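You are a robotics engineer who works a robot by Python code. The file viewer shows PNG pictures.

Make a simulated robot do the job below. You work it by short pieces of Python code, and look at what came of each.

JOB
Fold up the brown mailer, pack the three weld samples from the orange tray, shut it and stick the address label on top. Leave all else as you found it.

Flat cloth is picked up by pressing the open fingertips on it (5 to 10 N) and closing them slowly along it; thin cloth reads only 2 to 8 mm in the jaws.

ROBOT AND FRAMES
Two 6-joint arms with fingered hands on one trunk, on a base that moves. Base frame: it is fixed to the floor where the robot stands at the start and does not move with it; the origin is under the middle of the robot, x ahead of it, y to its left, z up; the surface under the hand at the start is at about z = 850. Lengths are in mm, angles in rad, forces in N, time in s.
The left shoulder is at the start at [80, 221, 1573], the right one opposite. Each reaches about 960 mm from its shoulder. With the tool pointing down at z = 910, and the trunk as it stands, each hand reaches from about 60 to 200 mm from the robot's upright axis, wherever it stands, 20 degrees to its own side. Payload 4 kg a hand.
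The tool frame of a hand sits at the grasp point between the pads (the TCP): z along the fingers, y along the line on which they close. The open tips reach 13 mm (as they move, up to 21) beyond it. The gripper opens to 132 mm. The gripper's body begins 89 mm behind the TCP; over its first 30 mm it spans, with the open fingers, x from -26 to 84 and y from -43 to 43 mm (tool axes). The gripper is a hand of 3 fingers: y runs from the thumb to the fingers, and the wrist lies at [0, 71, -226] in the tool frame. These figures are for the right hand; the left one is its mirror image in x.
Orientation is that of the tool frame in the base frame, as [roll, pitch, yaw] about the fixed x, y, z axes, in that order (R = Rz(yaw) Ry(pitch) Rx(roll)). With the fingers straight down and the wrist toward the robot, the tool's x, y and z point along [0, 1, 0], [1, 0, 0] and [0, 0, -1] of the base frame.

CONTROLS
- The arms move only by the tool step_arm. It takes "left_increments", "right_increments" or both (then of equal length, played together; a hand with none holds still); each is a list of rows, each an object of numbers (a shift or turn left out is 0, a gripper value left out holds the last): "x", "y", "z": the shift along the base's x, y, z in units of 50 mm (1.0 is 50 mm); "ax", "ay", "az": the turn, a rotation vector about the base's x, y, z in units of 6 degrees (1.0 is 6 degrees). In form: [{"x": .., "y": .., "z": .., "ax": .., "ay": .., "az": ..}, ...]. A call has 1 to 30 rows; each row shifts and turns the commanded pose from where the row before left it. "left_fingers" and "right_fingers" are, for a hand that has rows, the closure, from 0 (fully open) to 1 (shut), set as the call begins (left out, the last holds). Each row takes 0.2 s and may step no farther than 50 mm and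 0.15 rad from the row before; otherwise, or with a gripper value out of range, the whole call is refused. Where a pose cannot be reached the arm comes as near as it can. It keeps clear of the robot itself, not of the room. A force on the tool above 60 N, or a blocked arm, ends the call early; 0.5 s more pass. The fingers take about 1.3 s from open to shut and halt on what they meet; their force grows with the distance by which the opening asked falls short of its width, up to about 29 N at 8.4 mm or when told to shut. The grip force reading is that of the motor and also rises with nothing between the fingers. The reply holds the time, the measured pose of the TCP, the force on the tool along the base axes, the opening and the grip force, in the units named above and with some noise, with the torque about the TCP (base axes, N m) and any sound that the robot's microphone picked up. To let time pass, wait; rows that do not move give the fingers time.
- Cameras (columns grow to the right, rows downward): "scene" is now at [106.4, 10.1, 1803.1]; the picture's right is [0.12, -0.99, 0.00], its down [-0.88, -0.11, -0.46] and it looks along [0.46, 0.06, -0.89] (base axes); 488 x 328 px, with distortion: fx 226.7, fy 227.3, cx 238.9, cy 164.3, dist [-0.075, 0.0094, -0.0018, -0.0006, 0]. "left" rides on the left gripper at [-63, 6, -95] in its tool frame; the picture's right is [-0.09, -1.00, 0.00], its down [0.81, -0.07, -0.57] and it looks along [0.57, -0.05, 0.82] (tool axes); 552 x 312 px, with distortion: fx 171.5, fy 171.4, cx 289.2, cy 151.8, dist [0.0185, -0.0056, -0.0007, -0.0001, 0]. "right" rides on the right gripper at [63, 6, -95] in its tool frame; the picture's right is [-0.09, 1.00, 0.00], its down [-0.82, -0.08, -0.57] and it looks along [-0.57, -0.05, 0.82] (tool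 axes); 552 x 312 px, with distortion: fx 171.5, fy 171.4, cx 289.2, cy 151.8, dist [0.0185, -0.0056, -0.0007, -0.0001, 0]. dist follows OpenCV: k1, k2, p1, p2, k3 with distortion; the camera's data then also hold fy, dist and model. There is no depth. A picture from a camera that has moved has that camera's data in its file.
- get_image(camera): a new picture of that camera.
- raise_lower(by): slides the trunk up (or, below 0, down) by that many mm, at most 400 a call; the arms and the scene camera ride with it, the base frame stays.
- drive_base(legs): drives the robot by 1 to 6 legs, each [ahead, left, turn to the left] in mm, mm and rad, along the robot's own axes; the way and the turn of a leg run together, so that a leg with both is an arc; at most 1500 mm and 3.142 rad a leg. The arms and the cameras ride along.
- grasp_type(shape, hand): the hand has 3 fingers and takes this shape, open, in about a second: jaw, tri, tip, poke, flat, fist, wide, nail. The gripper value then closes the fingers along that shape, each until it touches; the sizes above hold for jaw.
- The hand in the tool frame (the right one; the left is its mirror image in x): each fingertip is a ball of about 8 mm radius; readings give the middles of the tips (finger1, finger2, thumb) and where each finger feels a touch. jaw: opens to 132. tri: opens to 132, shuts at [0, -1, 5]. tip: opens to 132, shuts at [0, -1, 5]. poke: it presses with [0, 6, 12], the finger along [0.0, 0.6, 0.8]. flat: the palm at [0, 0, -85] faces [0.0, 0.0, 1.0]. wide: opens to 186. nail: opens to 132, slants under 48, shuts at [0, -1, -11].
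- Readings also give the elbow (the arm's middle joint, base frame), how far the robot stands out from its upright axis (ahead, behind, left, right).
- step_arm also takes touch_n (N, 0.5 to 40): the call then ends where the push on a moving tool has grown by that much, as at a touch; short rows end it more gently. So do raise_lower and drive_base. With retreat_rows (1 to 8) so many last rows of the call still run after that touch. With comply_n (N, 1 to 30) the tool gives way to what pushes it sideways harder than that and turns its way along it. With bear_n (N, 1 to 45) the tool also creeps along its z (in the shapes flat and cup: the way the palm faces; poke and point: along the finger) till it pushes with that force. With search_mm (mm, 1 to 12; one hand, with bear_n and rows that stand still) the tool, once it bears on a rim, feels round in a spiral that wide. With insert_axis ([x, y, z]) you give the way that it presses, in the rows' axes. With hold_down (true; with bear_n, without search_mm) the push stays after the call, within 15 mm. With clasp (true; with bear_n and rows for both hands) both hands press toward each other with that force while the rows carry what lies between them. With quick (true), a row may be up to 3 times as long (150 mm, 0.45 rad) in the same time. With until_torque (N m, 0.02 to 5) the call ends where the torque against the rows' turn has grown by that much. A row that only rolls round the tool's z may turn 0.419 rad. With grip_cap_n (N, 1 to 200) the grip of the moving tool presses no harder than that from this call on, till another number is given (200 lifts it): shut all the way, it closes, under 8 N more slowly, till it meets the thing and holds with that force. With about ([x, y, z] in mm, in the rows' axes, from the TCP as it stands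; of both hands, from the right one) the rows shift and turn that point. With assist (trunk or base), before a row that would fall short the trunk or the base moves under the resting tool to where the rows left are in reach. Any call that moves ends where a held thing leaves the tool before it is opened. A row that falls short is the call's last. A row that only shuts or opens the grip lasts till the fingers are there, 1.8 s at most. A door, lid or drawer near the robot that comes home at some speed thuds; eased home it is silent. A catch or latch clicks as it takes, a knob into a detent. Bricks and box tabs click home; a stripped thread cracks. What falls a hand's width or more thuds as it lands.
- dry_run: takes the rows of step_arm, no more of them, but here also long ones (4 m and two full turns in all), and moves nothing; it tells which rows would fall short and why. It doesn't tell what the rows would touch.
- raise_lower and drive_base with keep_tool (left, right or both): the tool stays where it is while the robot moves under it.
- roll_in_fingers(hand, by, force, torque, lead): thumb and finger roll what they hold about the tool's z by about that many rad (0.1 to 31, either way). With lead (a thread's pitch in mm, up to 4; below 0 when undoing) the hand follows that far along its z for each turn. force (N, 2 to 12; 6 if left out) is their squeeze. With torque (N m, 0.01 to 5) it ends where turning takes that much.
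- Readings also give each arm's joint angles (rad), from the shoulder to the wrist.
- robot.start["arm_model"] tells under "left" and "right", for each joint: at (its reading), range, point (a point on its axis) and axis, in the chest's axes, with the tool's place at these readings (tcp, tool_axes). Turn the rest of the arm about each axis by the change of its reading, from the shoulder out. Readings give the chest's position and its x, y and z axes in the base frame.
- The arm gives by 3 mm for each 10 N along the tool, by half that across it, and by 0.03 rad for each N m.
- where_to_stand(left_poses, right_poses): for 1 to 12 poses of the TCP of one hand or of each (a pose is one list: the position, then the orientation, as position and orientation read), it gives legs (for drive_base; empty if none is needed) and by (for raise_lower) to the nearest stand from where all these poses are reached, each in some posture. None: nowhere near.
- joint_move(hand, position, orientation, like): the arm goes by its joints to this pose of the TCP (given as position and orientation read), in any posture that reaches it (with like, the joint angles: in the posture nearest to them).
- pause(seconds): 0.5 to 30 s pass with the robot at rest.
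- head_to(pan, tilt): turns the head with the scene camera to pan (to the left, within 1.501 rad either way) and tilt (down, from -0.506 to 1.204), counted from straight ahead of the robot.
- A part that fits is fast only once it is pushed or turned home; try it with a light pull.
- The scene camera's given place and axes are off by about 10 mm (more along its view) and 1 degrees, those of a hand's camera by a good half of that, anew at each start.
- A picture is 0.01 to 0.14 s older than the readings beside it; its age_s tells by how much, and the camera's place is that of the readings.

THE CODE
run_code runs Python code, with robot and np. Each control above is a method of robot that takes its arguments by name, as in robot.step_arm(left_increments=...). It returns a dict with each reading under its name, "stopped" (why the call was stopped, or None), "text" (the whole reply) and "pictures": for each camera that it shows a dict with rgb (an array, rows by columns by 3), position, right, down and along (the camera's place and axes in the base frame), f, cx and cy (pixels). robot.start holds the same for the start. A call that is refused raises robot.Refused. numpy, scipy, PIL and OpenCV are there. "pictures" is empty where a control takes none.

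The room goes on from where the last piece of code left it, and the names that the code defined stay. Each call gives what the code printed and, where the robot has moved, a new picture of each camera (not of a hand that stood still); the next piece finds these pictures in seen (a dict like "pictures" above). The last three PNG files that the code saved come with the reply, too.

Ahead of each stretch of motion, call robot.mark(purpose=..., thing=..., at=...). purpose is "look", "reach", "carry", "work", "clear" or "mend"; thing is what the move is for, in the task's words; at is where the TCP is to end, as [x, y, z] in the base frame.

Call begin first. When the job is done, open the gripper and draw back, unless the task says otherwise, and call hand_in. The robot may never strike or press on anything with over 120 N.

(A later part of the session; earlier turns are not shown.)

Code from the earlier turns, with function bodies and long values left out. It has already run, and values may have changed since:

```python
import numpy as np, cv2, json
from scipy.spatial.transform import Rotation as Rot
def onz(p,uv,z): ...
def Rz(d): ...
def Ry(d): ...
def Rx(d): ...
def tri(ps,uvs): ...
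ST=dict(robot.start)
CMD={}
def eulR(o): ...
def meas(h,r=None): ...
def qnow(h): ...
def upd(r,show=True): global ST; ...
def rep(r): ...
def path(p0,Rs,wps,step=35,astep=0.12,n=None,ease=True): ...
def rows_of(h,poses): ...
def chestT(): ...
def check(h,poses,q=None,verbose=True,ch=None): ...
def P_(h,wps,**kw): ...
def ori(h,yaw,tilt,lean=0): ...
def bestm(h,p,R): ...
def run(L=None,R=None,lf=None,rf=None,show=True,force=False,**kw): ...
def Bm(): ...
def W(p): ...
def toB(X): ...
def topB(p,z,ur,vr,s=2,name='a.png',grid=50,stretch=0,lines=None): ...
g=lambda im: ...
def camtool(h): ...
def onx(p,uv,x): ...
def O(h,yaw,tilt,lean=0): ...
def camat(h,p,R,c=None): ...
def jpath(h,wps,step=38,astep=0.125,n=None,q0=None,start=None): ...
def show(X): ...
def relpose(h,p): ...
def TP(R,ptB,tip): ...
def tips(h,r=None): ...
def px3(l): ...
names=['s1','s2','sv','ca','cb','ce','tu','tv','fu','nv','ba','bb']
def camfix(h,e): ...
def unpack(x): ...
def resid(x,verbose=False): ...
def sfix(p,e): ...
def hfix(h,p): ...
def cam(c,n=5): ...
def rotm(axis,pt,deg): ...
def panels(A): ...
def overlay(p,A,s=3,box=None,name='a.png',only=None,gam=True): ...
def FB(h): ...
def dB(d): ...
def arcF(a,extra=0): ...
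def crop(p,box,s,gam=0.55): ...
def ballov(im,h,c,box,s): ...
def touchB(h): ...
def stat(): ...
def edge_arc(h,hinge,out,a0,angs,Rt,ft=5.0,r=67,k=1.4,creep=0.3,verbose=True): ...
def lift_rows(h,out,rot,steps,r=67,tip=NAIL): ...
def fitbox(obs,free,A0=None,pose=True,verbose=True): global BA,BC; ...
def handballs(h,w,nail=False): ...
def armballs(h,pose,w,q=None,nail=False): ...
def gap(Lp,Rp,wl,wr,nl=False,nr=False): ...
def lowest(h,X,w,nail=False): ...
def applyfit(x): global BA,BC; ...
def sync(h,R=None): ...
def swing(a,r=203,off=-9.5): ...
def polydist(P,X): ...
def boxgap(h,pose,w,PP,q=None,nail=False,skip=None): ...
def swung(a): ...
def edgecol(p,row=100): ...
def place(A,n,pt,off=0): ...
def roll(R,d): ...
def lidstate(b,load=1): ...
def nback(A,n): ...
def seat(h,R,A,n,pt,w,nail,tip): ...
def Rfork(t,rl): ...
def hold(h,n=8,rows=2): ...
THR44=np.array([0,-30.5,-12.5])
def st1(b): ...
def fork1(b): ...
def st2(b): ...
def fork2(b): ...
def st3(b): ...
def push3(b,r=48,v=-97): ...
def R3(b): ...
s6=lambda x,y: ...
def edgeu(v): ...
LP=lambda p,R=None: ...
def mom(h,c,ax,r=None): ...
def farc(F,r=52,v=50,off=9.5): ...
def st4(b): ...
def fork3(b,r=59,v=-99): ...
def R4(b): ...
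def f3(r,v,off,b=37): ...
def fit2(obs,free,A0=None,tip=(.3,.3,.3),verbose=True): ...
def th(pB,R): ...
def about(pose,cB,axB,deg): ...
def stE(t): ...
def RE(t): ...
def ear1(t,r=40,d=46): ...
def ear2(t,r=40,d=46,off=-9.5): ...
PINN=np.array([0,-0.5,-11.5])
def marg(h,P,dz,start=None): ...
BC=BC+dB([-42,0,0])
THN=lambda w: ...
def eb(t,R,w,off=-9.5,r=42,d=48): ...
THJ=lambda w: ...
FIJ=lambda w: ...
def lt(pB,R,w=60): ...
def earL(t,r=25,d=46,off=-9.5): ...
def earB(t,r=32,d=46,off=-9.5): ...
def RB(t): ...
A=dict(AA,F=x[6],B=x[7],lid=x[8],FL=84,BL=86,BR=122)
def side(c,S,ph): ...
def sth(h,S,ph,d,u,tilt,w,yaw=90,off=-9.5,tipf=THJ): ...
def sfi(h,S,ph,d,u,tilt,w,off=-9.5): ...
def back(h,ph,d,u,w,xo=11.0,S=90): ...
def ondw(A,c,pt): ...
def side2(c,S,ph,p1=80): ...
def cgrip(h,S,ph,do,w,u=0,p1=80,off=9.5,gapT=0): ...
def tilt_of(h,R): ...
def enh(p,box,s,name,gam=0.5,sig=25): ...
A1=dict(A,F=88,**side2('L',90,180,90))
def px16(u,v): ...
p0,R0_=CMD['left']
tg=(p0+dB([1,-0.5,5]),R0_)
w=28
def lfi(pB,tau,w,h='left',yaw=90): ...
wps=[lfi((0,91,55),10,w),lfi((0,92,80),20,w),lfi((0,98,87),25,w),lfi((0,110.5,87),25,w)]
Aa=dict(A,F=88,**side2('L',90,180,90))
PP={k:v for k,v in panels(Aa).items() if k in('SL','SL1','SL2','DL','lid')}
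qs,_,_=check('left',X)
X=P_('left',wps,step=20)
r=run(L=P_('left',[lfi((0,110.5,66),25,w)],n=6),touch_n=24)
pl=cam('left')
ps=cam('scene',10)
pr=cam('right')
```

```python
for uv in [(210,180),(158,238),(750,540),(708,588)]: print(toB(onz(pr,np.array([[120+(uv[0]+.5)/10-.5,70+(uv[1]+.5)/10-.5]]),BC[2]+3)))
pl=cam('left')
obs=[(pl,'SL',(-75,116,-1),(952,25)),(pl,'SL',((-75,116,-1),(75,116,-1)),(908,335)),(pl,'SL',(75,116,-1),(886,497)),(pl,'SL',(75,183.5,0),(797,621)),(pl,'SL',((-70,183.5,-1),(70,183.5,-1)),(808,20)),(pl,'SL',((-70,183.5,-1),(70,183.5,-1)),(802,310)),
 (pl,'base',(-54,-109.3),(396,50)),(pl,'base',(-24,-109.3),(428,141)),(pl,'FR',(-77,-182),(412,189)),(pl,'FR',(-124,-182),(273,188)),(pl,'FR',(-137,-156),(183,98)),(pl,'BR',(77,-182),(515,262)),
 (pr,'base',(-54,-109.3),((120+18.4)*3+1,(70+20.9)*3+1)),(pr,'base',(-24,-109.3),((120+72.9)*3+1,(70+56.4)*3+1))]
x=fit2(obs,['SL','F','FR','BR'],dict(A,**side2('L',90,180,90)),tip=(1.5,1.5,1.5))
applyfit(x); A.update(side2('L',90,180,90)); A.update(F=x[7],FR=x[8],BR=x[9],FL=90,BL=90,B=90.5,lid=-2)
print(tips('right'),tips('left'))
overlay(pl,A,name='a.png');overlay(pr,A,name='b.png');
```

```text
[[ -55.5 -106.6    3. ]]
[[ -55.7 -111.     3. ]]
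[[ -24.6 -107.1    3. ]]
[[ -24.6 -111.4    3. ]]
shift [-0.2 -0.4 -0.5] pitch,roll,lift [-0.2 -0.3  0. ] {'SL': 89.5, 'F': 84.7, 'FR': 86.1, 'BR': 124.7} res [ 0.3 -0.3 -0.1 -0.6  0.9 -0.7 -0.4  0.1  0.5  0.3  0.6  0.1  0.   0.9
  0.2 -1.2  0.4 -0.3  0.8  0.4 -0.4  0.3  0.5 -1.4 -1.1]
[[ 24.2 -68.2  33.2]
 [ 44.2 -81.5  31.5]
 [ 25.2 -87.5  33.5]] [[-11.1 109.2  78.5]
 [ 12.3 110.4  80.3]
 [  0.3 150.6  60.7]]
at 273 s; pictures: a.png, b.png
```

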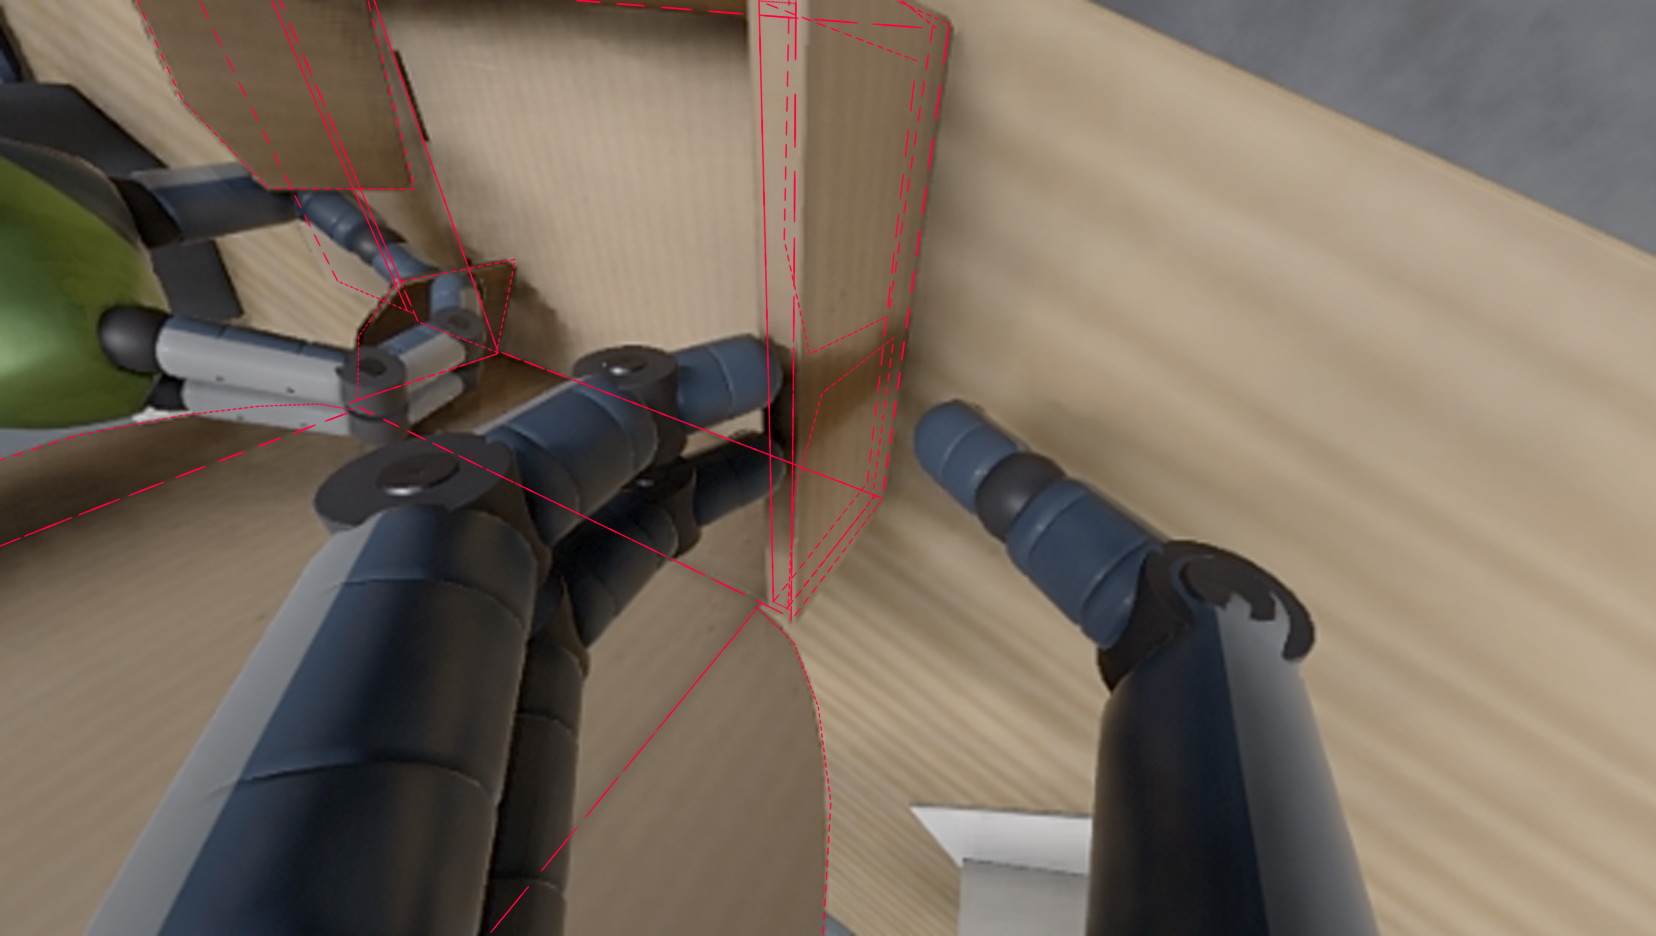

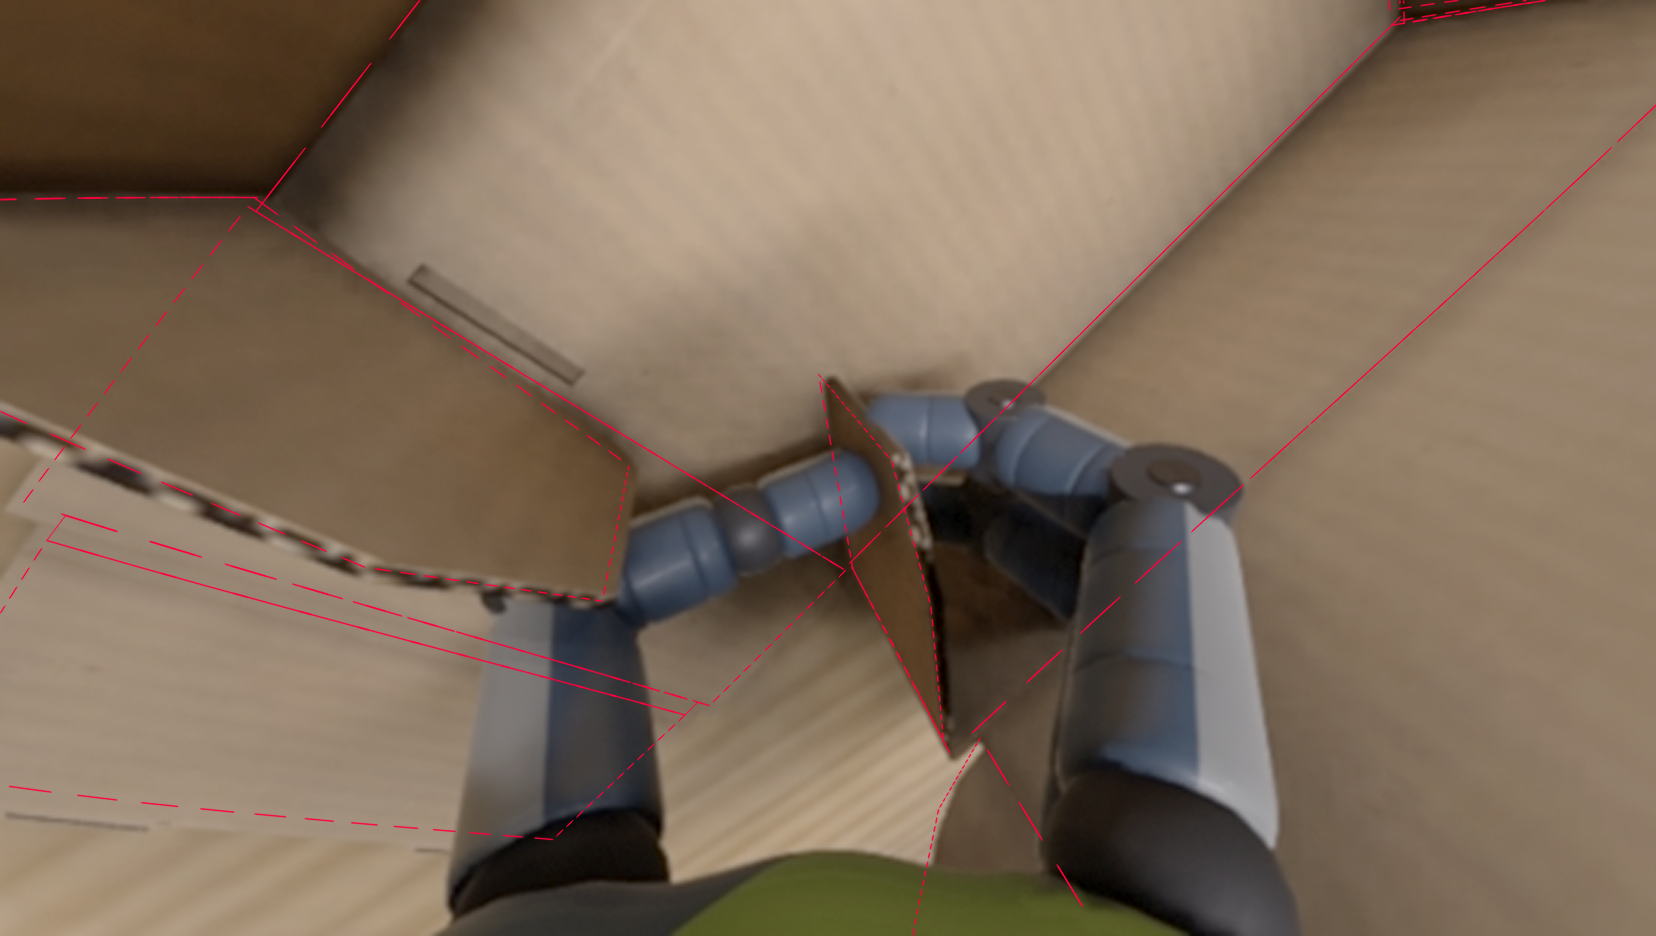

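```python
def ebr(t,R,Bv=86,r=36,d=48,off=-9.5): return th(place(dict(B=Bv,BR=t),'BR',(74+r,-112.5-d),off),R)
res=[]
for yaw in (60,68,76,84):
  for tau in (45,52,58):
    for ro in (-25,-12,0,12):
        R=roll(O('right',yaw,tau),ro); P=ebr(163,R,90)
        qs,bad,mg=check('right',[P],verbose=False)
        PP={k:v for k,v in panels(dict(A,B=90,lid=0,BR=163)).items() if k in('B','lid','DR','BR','FR','F','tuck')}
        gp=boxgap('right',P,44,PP,qs[0],True,skip=[20,21])
        res.append((min(gp.values()),yaw,tau,ro,round(mg,2),bad,gp))
for r_ in sorted(res,key=lambda r:-r[0])[:12]: print(r_)
```

```text
(9, 60, 58, -25, np.float64(0.96), [], {'F': 16, 'B': 17, 'lid': 10, 'tuck': 78, 'FR': 9, 'BR': 10, 'DR': 38})
(7, 60, 52, -25, np.float64(0.86), [], {'F': 22, 'B': 13, 'lid': 7, 'tuck': 64, 'FR': 18, 'BR': 10, 'DR': 35})
(7, 68, 45, -25, np.float64(0.75), [], {'F': 32, 'B': 13, 'lid': 11, 'tuck': 44, 'FR': 20, 'BR': 7, 'DR': 24})
(7, 68, 52, -25, np.float64(0.86), [], {'F': 25, 'B': 14, 'lid': 13, 'tuck': 59, 'FR': 10, 'BR': 7, 'DR': 27})
(7, 76, 58, -12, np.float64(0.77), [], {'F': 37, 'B': 14, 'lid': 7, 'tuck': 58, 'FR': 14, 'BR': 7, 'DR': 17})
(5, 60, 45, -25, np.float64(0.74), [], {'F': 30, 'B': 7, 'lid': 5, 'tuck': 49, 'FR': 28, 'BR': 10, 'DR': 31})
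(5, 76, 52, -12, np.float64(0.7), [], {'F': 42, 'B': 12, 'lid': 5, 'tuck': 43, 'FR': 21, 'BR': 7, 'DR': 15})
(4, 76, 45, -25, np.float64(0.77), [], {'F': 36, 'B': 8, 'lid': 18, 'tuck': 39, 'FR': 15, 'BR': 4, 'DR': 15})
(4, 76, 45, -12, np.float64(0.63), [], {'F': 48, 'B': 7, 'lid': 4, 'tuck': 26, 'FR': 30, 'BR': 7, 'DR': 13})
(4, 76, 52, -25, np.float64(0.85), [], {'F': 30, 'B': 8, 'lid': 19, 'tuck': 54, 'FR': 7, 'BR': 4, 'DR': 18})
(4, 84, 45, -12, np.float64(0.63), [], {'F': 51, 'B': 9, 'lid': 9, 'tuck': 20, 'FR': 28, 'BR': 4, 'DR': 4})
(4, 84, 52, -12, np.float64(0.69), [], {'F': 47, 'B': 9, 'lid': 11, 'tuck': 37, 'FR': 21, 'BR': 4, 'DR': 5})
at 273 s; pictures: none, as the robot has not moved
```

```python
Rm=meas('right')[1]
Ra=roll(O('right',62,38),-10); Rb=roll(O('right',70,48),-17); Rc=roll(O('right',72,50),-18)
seq=[(120,ebr(120,Ra,88)),(135,ebr(135,Rb,87)),(150,ebr(150,Rc,86)),(164,ebr(164,Rc,85))]
PPf=lambda t,B=86:{k:v for k,v in panels(dict(A,B=B,lid=-2,BR=t)).items() if k in('B','lid','DR','BR','FR','F','tuck')}
print('now',boxgap('right',meas('right'),2,PPf(124,90),qnow('right'),True)); print('open',boxgap('right',meas('right'),44,PPf(105,90),qnow('right'),True))
X=path(*meas('right'),[s[1] for s in seq],step=14,astep=.1); qs,_,_=check('right',X)
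for p,q in zip(X,qs):
    T=toB(p[0]+p[1]@THR44); t=np.degrees(np.arctan2(76-T[0],-(T[1]+112.5)))-11.5
    print(T.round(0),round(t),boxgap('right',p,44,PPf(t),q,True,skip=[20,21]))
out=[ebr(135,Rc,85,r=44),ebr(108,Rc,85,r=60,d=44),th((22,-112,88),Rc),th((0,-90,125),O('right',85,42))]
X2=path(*X[-1],out,step=25); qs2,_,_=check('right',X2,q=qs[-1])
for p,q in zip(X2,qs2):
    T=toB(p[0]+p[1]@THR44); t=max(88,np.degrees(np.arctan2(76-T[0],-(T[1]+112.5)))-11.5) if T[2]<75 else 88
    print(T.round(0),round(t),boxgap('right',p,44,PPf(t),q,True,skip=[20,21]))
print(gap([meas('left')]*len(X2),X2,28,44,False,True), gap([meas('left')],[X2[-1]],28,132,False,False), boxgap('right',X2[-1],132,panels(A),qs2[-1]))
```

```text
now {'F': 44, 'B': 10, 'lid': 8, 'tuck': 12, 'FR': 0, 'BR': 0, 'DR': 15}
open {'F': 44, 'B': 1, 'lid': -2, 'tuck': 12, 'FR': 0, 'BR': 0, 'DR': 15}
right n 9 min margin 0.29 bad [] q [-0.22, 0.11, 1.42, 0.06, -1.26, -1.25]
[  16. -103.   23.] 87 {'F': 43, 'B': 10, 'lid': 8, 'tuck': 37, 'FR': 3, 'BR': -5, 'DR': 32}
[  20. -101.   28.] 90 {'F': 43, 'B': 13, 'lid': 13, 'tuck': 48, 'FR': 6, 'BR': -3, 'DR': 35}
[ 24. -99.  33.] 93 {'F': 42, 'B': 15, 'lid': 15, 'tuck': 57, 'FR': 10, 'BR': -1, 'DR': 39}
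[ 29. -97.  38.] 97 {'F': 42, 'B': 16, 'lid': 16, 'tuck': 64, 'FR': 15, 'BR': 0, 'DR': 42}
[ 31. -94.  39.] 101 {'F': 38, 'B': 20, 'lid': 20, 'tuck': 69, 'FR': 18, 'BR': 1, 'DR': 45}
[ 33. -90.  39.] 106 {'F': 34, 'B': 24, 'lid': 23, 'tuck': 73, 'FR': 22, 'BR': 2, 'DR': 48}
[ 35. -86.  39.] 111 {'F': 30, 'B': 28, 'lid': 26, 'tuck': 77, 'FR': 23, 'BR': 1, 'DR': 46}
[ 44. -77.  39.] 126 {'F': 32, 'B': 24, 'lid': 22, 'tuck': 70, 'FR': 19, 'BR': 0, 'DR': 37}
[ 55. -69.  39.] 143 {'F': 40, 'B': 13, 'lid': 11, 'tuck': 58, 'FR': 21, 'BR': -4, 'DR': 25}
right n 6 min margin 0.19 bad [] q [-0.22, 0.11, 1.72, 0.03, -1.82, -1.24]
[ 39. -83.  47.] 117 {'F': 36, 'B': 29, 'lid': 27, 'tuck': 76, 'FR': 27, 'BR': 1, 'DR': 37}
[  35. -101.   60.] 94 {'F': 48, 'B': 35, 'lid': 32, 'tuck': 74, 'FR': 32, 'BR': 3, 'DR': 38}
[  28. -110.   77.] 88 {'F': 64, 'B': 46, 'lid': 41, 'tuck': 71, 'FR': 32, 'BR': 11, 'DR': 44}
[  18. -108.   95.] 88 {'F': 82, 'B': 59, 'lid': 51, 'tuck': 69, 'FR': 36, 'BR': 25, 'DR': 54}
[  9. -99. 110.] 88 {'F': 86, 'B': 73, 'lid': 57, 'tuck': 66, 'FR': 45, 'BR': 41, 'DR': 65}
[ -0. -90. 125.] 88 {'F': 87, 'B': 89, 'lid': 63, 'tuck': 65, 'FR': 57, 'BR': 59, 'DR': 70}
[132, 150, 159, 157, 147, 138] [103] {'base': 73, 'F': 71, 'B': 68, 'lid': 48, 'tuck': 49, 'FL': 154, 'BL': 156, 'DL': 112, 'SL': 152, 'SL1': 148, 'SL2': 148, 'FR': 18, 'BR': 41, 'DR': 55, 'SR': 73, 'SR1': 100, 'SR2': 104}
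at 273 s; pictures: none, as the robot has not moved
```

```python
sync('right',meas('right')[1])
X=P_('right',[s[1] for s in seq],step=18,astep=.125); X=[(p+np.array([0,0,3.]),R) for p,R in X]; print(len(X))
robot.mark(purpose='work',thing='back right ear of the brown mailer',at=X[-1][0].round().tolist())
r=run(R=X,rf=1-44/132); stat()
pr=cam('right'); pl=cam('left'); A1=dict(A,B=85,BR=164); overlay(pr,A1,name='a.png'); overlay(pl,A1,name='b.png');
```

```text
7
t=274.7 stop=None
 l p=[399.3, 299.0, 924.6] F=[-1.0, 0.0, 5.4] T=[-0.17, -0.07, -0.01] w=29.1 g=0.0
 r p=[522.2, 169.1, 901.5] F=[-0.3, -0.1, -0.9] T=[0.0, 0.02, 0.02] w=46.1 g=0.1
  left_touch: [[-11.6, 19.2, 10.6], [11.3, 19.0, 10.8], None]
  right_touch: [None, None, [-4.8, -37.7, -0.9]]
  right joints allow a turn about the tool's z of: [4.538, -1.222]
   right off [-1.  -0.3 -4.4] rot [-0.   0.2  0. ]
left tips [[-9.7, 110.7, 79.3], [13.4, 110.7, 80.2], [1.3, 151.0, 60.8]] F_B [-0.9  0.4  5.4] touch [[-9.7, 110.1, 73.3], [13.2, 110.4, 73.1], None]
right tips [[36.2, -25.9, 77.4], [59.4, -27.3, 83.4], [53.9, -73.1, 32.6]] F_B [-0.3  0.  -0.9] touch [None, None, [61.9, -65.7, 25.8]]
Traceback (most recent call last):
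  File "code171", line 5, in <module>
    pr=cam('right'); pl=cam('left'); A1=dict(A,B=85,BR=164); overlay(pr,A1,name='a.png'); overlay(pl,A1,name='b.png');
  File "code19", line 15, in cam
    p=avg(c,n); return sfix(p,ES) if c=='scene' else hfix(c,p)
                                                     ~~~~^^^^^
  File "code19", line 12, in hfix
    t,R=relpose(h,p); c=camat(h,t,R,CC[h]); return dict(p,**{k:c[k] for k in('position','right','down','along')})
        ~~~~~~~^^^^^
  File "code16", line 5, in relpose
    c=CT[h]; R=Rc(p).T@Rc(c); return np.array(p['position'])-R@c['position'],R
               ~~^^^
TypeError: 'numpy.ndarray' object is not callable
at 275 s; pictures: scene, right
```

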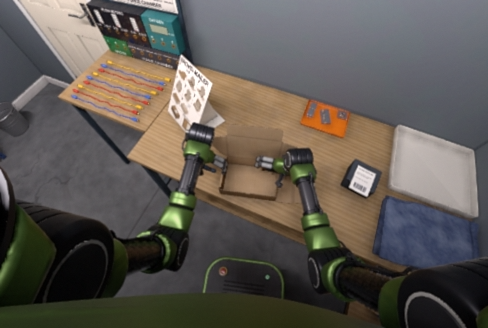

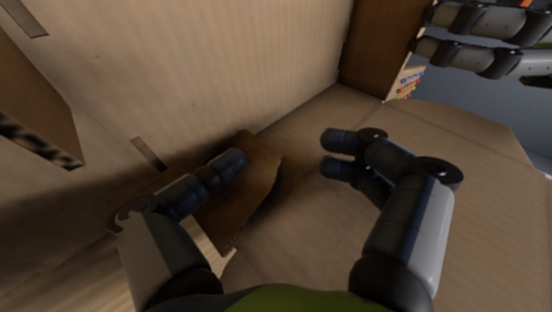

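```python
REc=Rc.copy()
def Rc(p): return np.array([p['right'],p['down'],p['along']],float)
import types
used=set()
for k,f in list(globals().items()):
    if isinstance(f,types.FunctionType) and f.__globals__ is globals():
        def names(c):
            s=set(c.co_names)
            for cc in c.co_consts:
                if isinstance(cc,types.CodeType): s|=names(cc)
            return s
        used|=names(f.__code__)
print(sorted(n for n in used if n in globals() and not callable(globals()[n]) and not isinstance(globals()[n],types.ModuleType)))
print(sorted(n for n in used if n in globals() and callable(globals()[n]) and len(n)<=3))
pr=cam('right',8); pl=cam('left'); A1=dict(A,B=85,BR=164); overlay(pr,A1,name='a.png'); overlay(pl,A1,name='b.png'); enh(pr,(310,0,440,120),10,'c.png')
```

```text
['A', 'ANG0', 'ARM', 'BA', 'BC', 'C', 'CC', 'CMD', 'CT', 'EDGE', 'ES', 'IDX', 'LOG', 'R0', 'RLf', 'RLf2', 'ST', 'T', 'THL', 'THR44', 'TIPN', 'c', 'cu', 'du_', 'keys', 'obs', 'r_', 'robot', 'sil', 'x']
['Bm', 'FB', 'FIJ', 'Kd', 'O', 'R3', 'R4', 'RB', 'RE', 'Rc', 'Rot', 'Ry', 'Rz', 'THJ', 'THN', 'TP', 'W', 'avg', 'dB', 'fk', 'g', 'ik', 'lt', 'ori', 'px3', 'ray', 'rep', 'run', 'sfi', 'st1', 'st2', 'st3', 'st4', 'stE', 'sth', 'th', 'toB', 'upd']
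at 275 s; pictures: a.png, b.png, c.png
```

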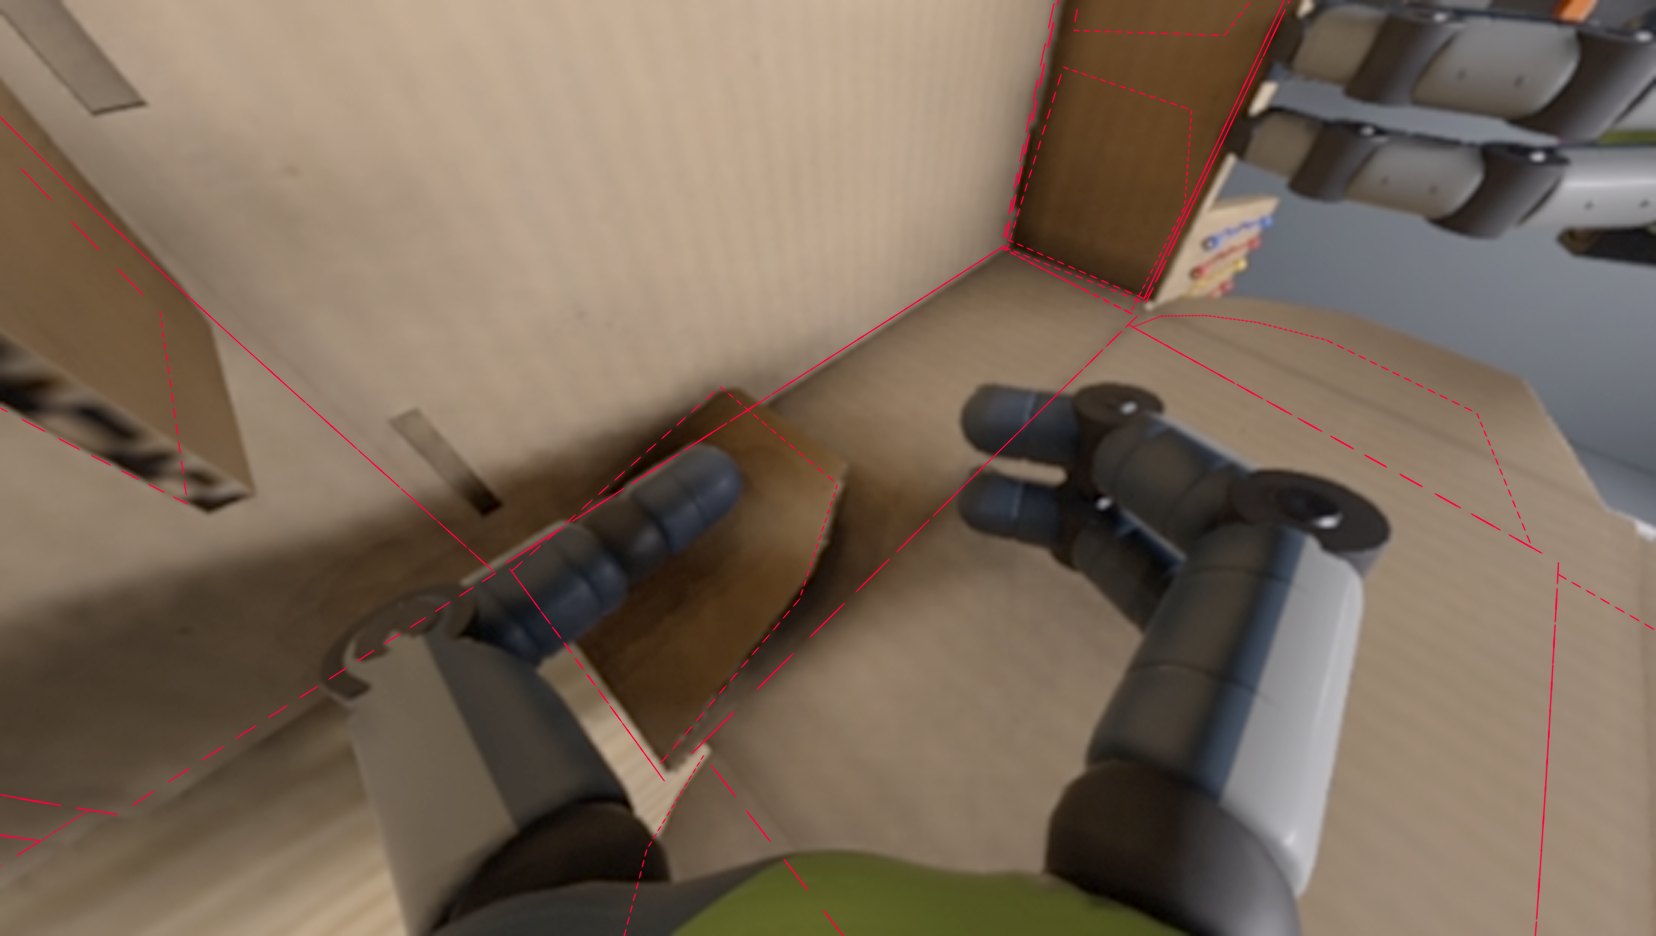

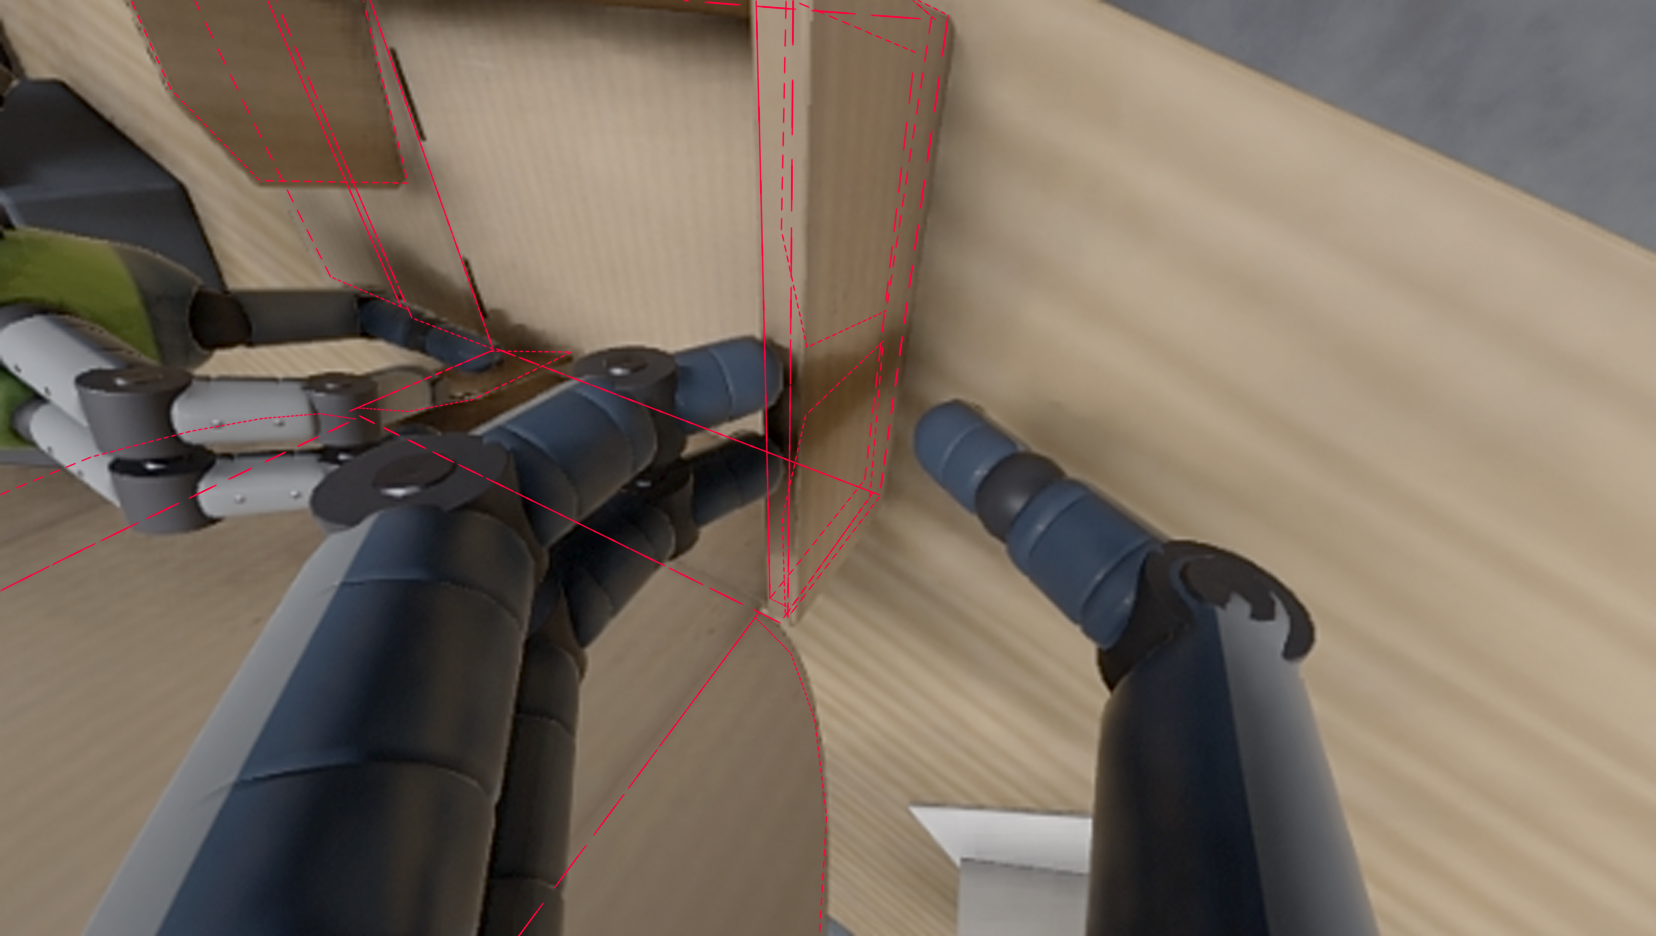

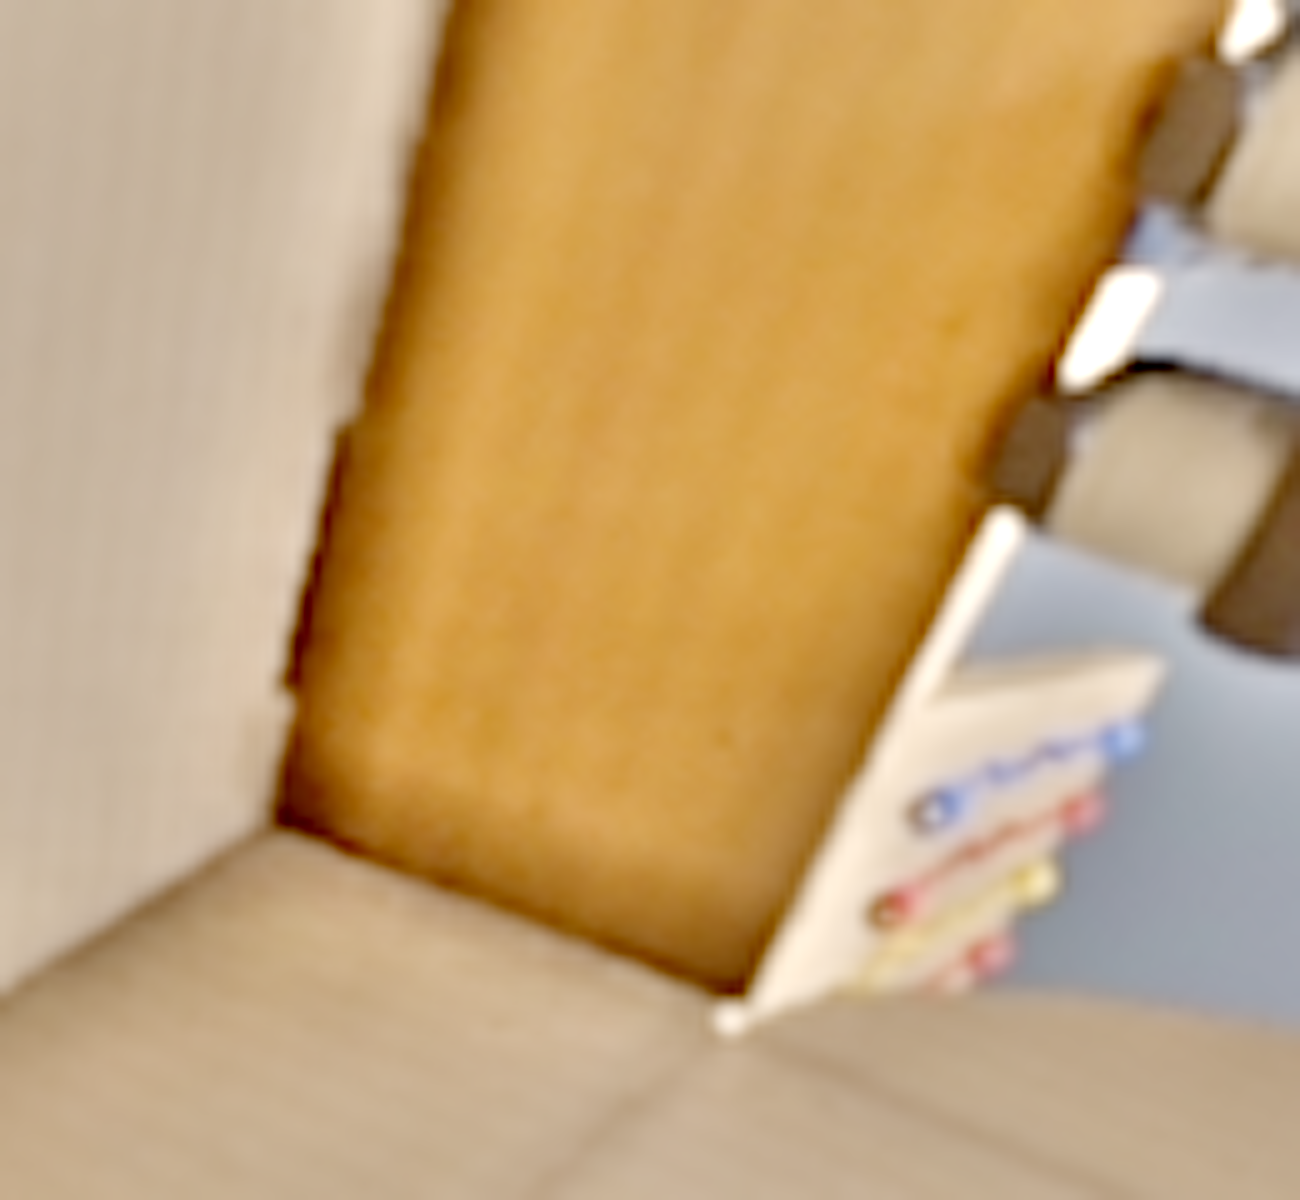

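```python
sync('right')
out=[ebr(135,REc,87,r=42),ebr(108,REc,87,r=58,d=44),th((20,-110,88),REc),th((0,-75,125),O('right',88,44))]
X2=P_('right',out,step=30); print(len(X2))
robot.mark(purpose='clear',thing='back right ear of the brown mailer',at=X2[-1][0].round().tolist())
r=run(R=X2)
r=upd(robot.grasp_type(shape='jaw',hand='right'),False); print(ST['right_fingertips'],ST['right_shape'])
pr=cam('right',8); pl=cam('left'); A.update(BR=88,B=87); overlay(pr,A,name='a.png'); overlay(pl,A,name='b.png'); stat()
```

```text
5
t=276.4 stop=None
 l p=[399.3, 299.0, 924.6] F=[-0.2, 1.5, 6.1] T=[-0.09, -0.06, 0.0] w=28.7 g=0.1
 r p=[475.8, 138.4, 988.8] F=[0.4, 0.0, 0.6] T=[-0.01, -0.01, 0.0] w=43.5 g=0.0
  left_touch: [[-11.5, 19.1, 10.7], [12.1, 19.5, 10.6], None]
  right joints allow a turn about the tool's z of: [0.349, -1.571]
   right off [-1.8 -2.4  1.7] rot [ 0.2 -0.   0.1]
[[11.8, 72.7, 4.6], [-12.0, 72.8, 5.9], [0.5, -72.5, 4.8]] jaw
left tips [[-10.6, 109.8, 78.8], [13.9, 110.5, 79.4], [1.4, 150.9, 61.0]] F_B [0.6 0.  8.2] touch [[-10.4, 110.6, 73.4], [14.7, 110.0, 73.0], None]
right tips [[-11.7, 9.8, 186.3], [12.1, 10.1, 185.5], [-3.2, -94.3, 84.9]] F_B [-0.2  0.4 -0.4] touch None
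at 277 s; pictures: scene, right, a.png, b.png
```

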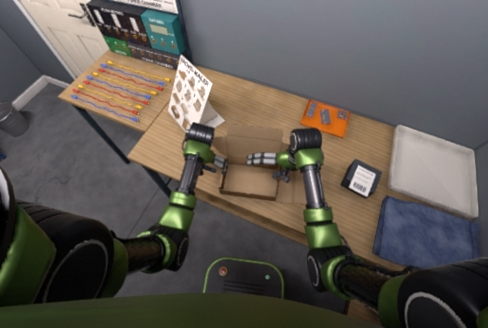

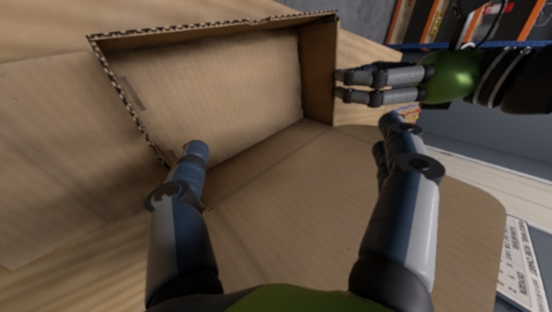

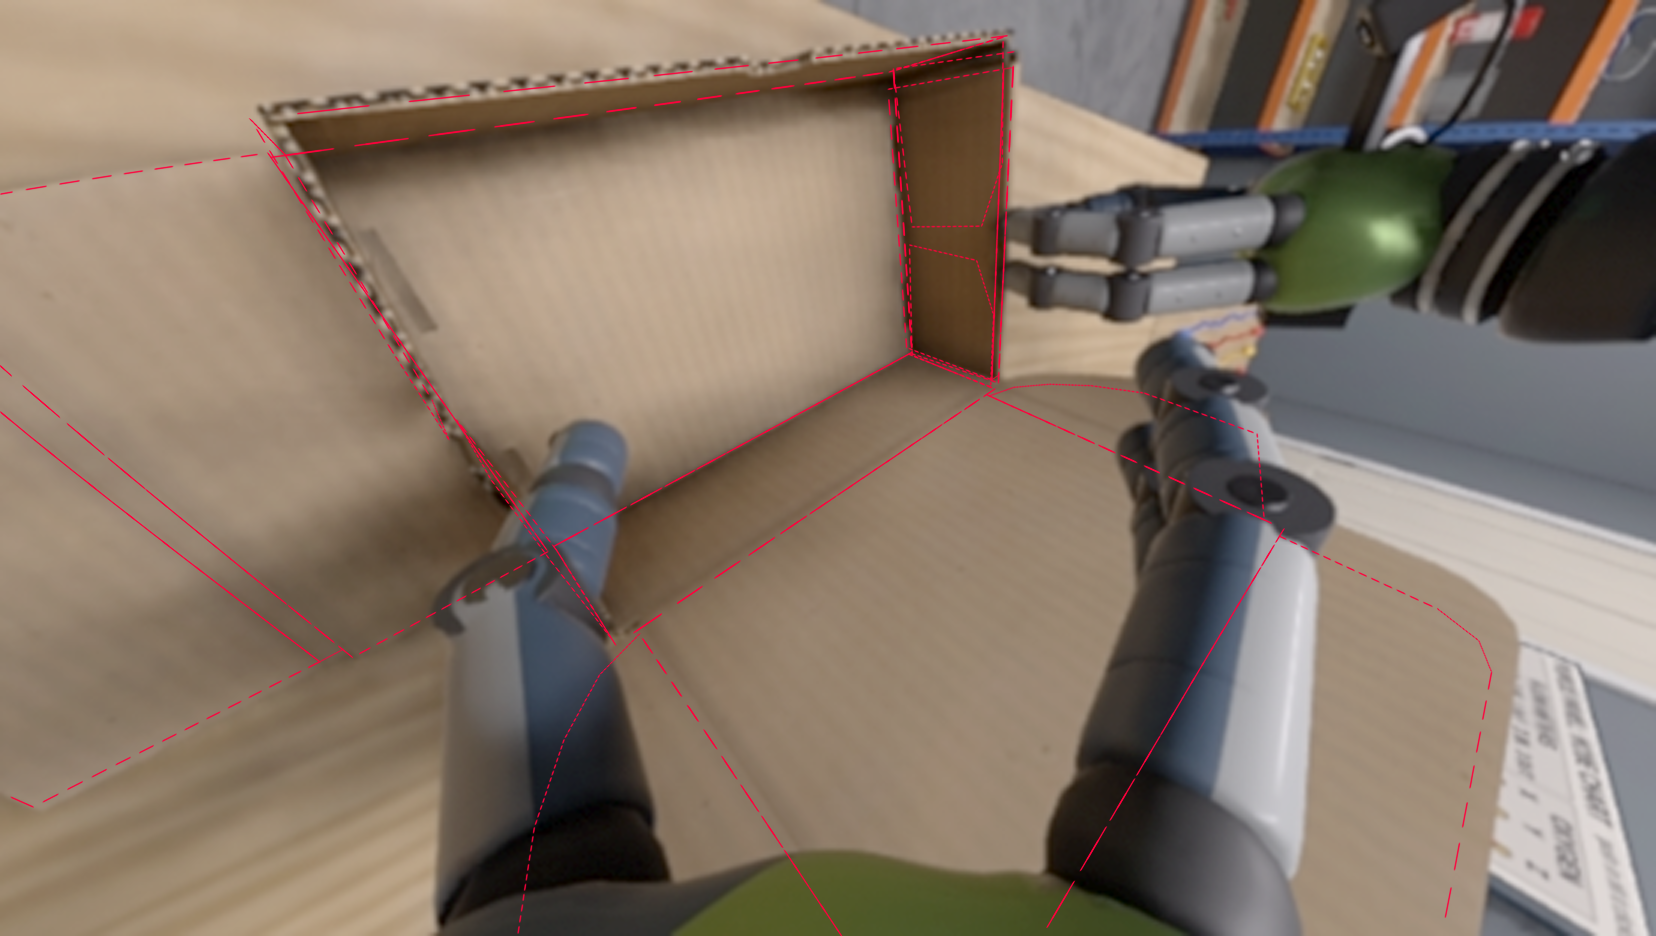

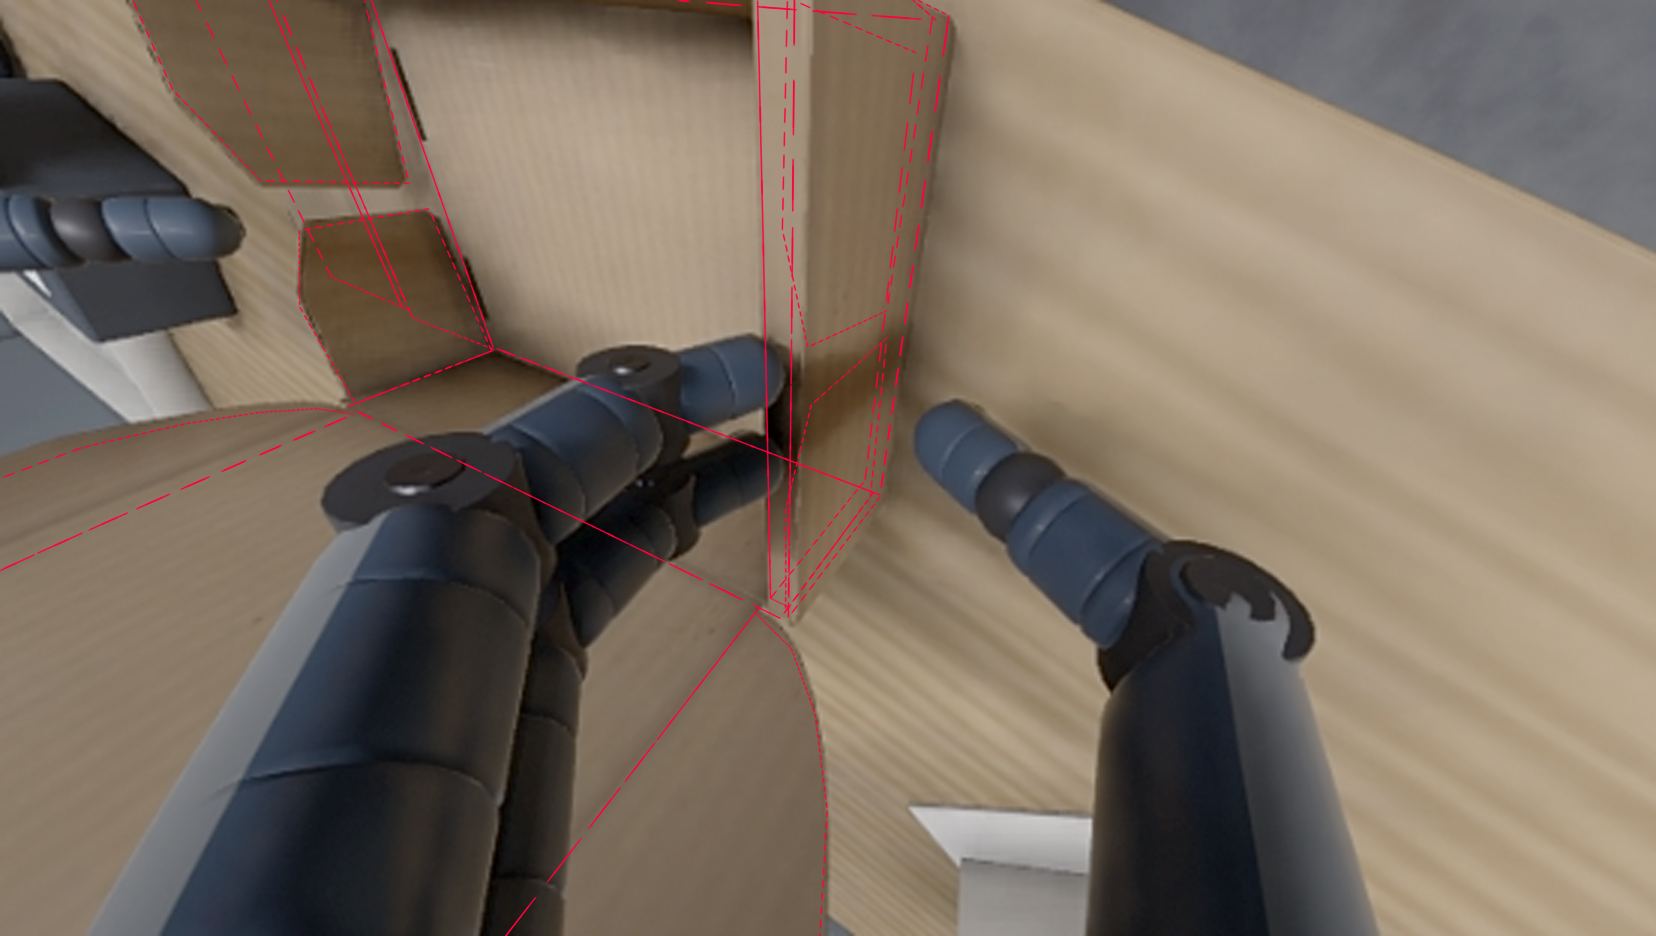

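```python
sync('right')
Rp=O('right',90,48)
pre=(TP(Rp,(0,86,29),FIJ(0)),Rp)
X=P_('right',[(TP(Rp,(0,45,70),FIJ(0)),Rp),pre],step=26); qs,_,_=check('right',X)
end=(TP(Rp,(0,101,29),FIJ(0)),Rp)
PP={k:v for k,v in panels(A).items() if k in('base','F','lid','tuck','SL2','FR','BR','DR')}
print(len(X),boxgap('right',X[-1],0,PP,qs[-1]),gap([meas('left')]*2,[pre,end],28,0,False,False))
robot.mark(purpose='reach',thing='left inner wall of the brown mailer',at=pre[0].round().tolist())
r=run(R=X,rf=1,grip_cap_n=10); stat()
pr=cam('right',8); overlay(pr,A,name='a.png'); enh(pr,(200,0,380,260),6,'b.png')
```

```text
right n 7 min margin 0.26 bad [] q [-0.45, 0.25, 1.18, 0.13, -1.37, -1.12]
7 {'base': 7, 'F': 13, 'lid': 39, 'tuck': 39, 'SL2': 14, 'FR': 71, 'BR': 70, 'DR': 51} [20, 6]
t=279.4 stop=None
 l p=[397.0, 300.7, 926.1] F=[-7.5, 4.9, 10.8] T=[-0.16, -0.11, -0.06] w=27.3 g=0.1
 r p=[429.5, 251.5, 882.3] F=[10.2, -11.6, 10.1] T=[0.31, 0.35, -0.02] w=49.2 g=0.0
  left_touch: [[-10.3, 21.2, 10.9], [12.2, 17.5, 10.9], None]
  right_touch: [[13.8, 55.2, -7.3], [-8.8, 55.7, -6.8], [-0.8, -26.7, 12.5]]
  right joints allow a turn about the tool's z of: [4.363, -1.396]
   right off [7.1 2.6 6. ] rot [ 0.2  0.1 -0.1]
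left tips [[-10.9, 115.7, 81.1], [12.5, 117.3, 79.8], [-0.0, 153.5, 62.2]] F_B [-4.5  7.7 10.8] touch [[-9.7, 110.7, 75.5], [12.8, 114.3, 74.0], None]
right tips [[-4.6, 104.6, 57.0], [19.5, 105.3, 57.4], [7.5, 61.9, 11.8]] F_B [  3.9 -14.9  10.1] touch [[-6.2, 107.4, 78.5], [16.4, 108.1, 78.5], [8.3, 67.7, 4.2]]
at 279 s; pictures: scene, right, a.png, b.png
```

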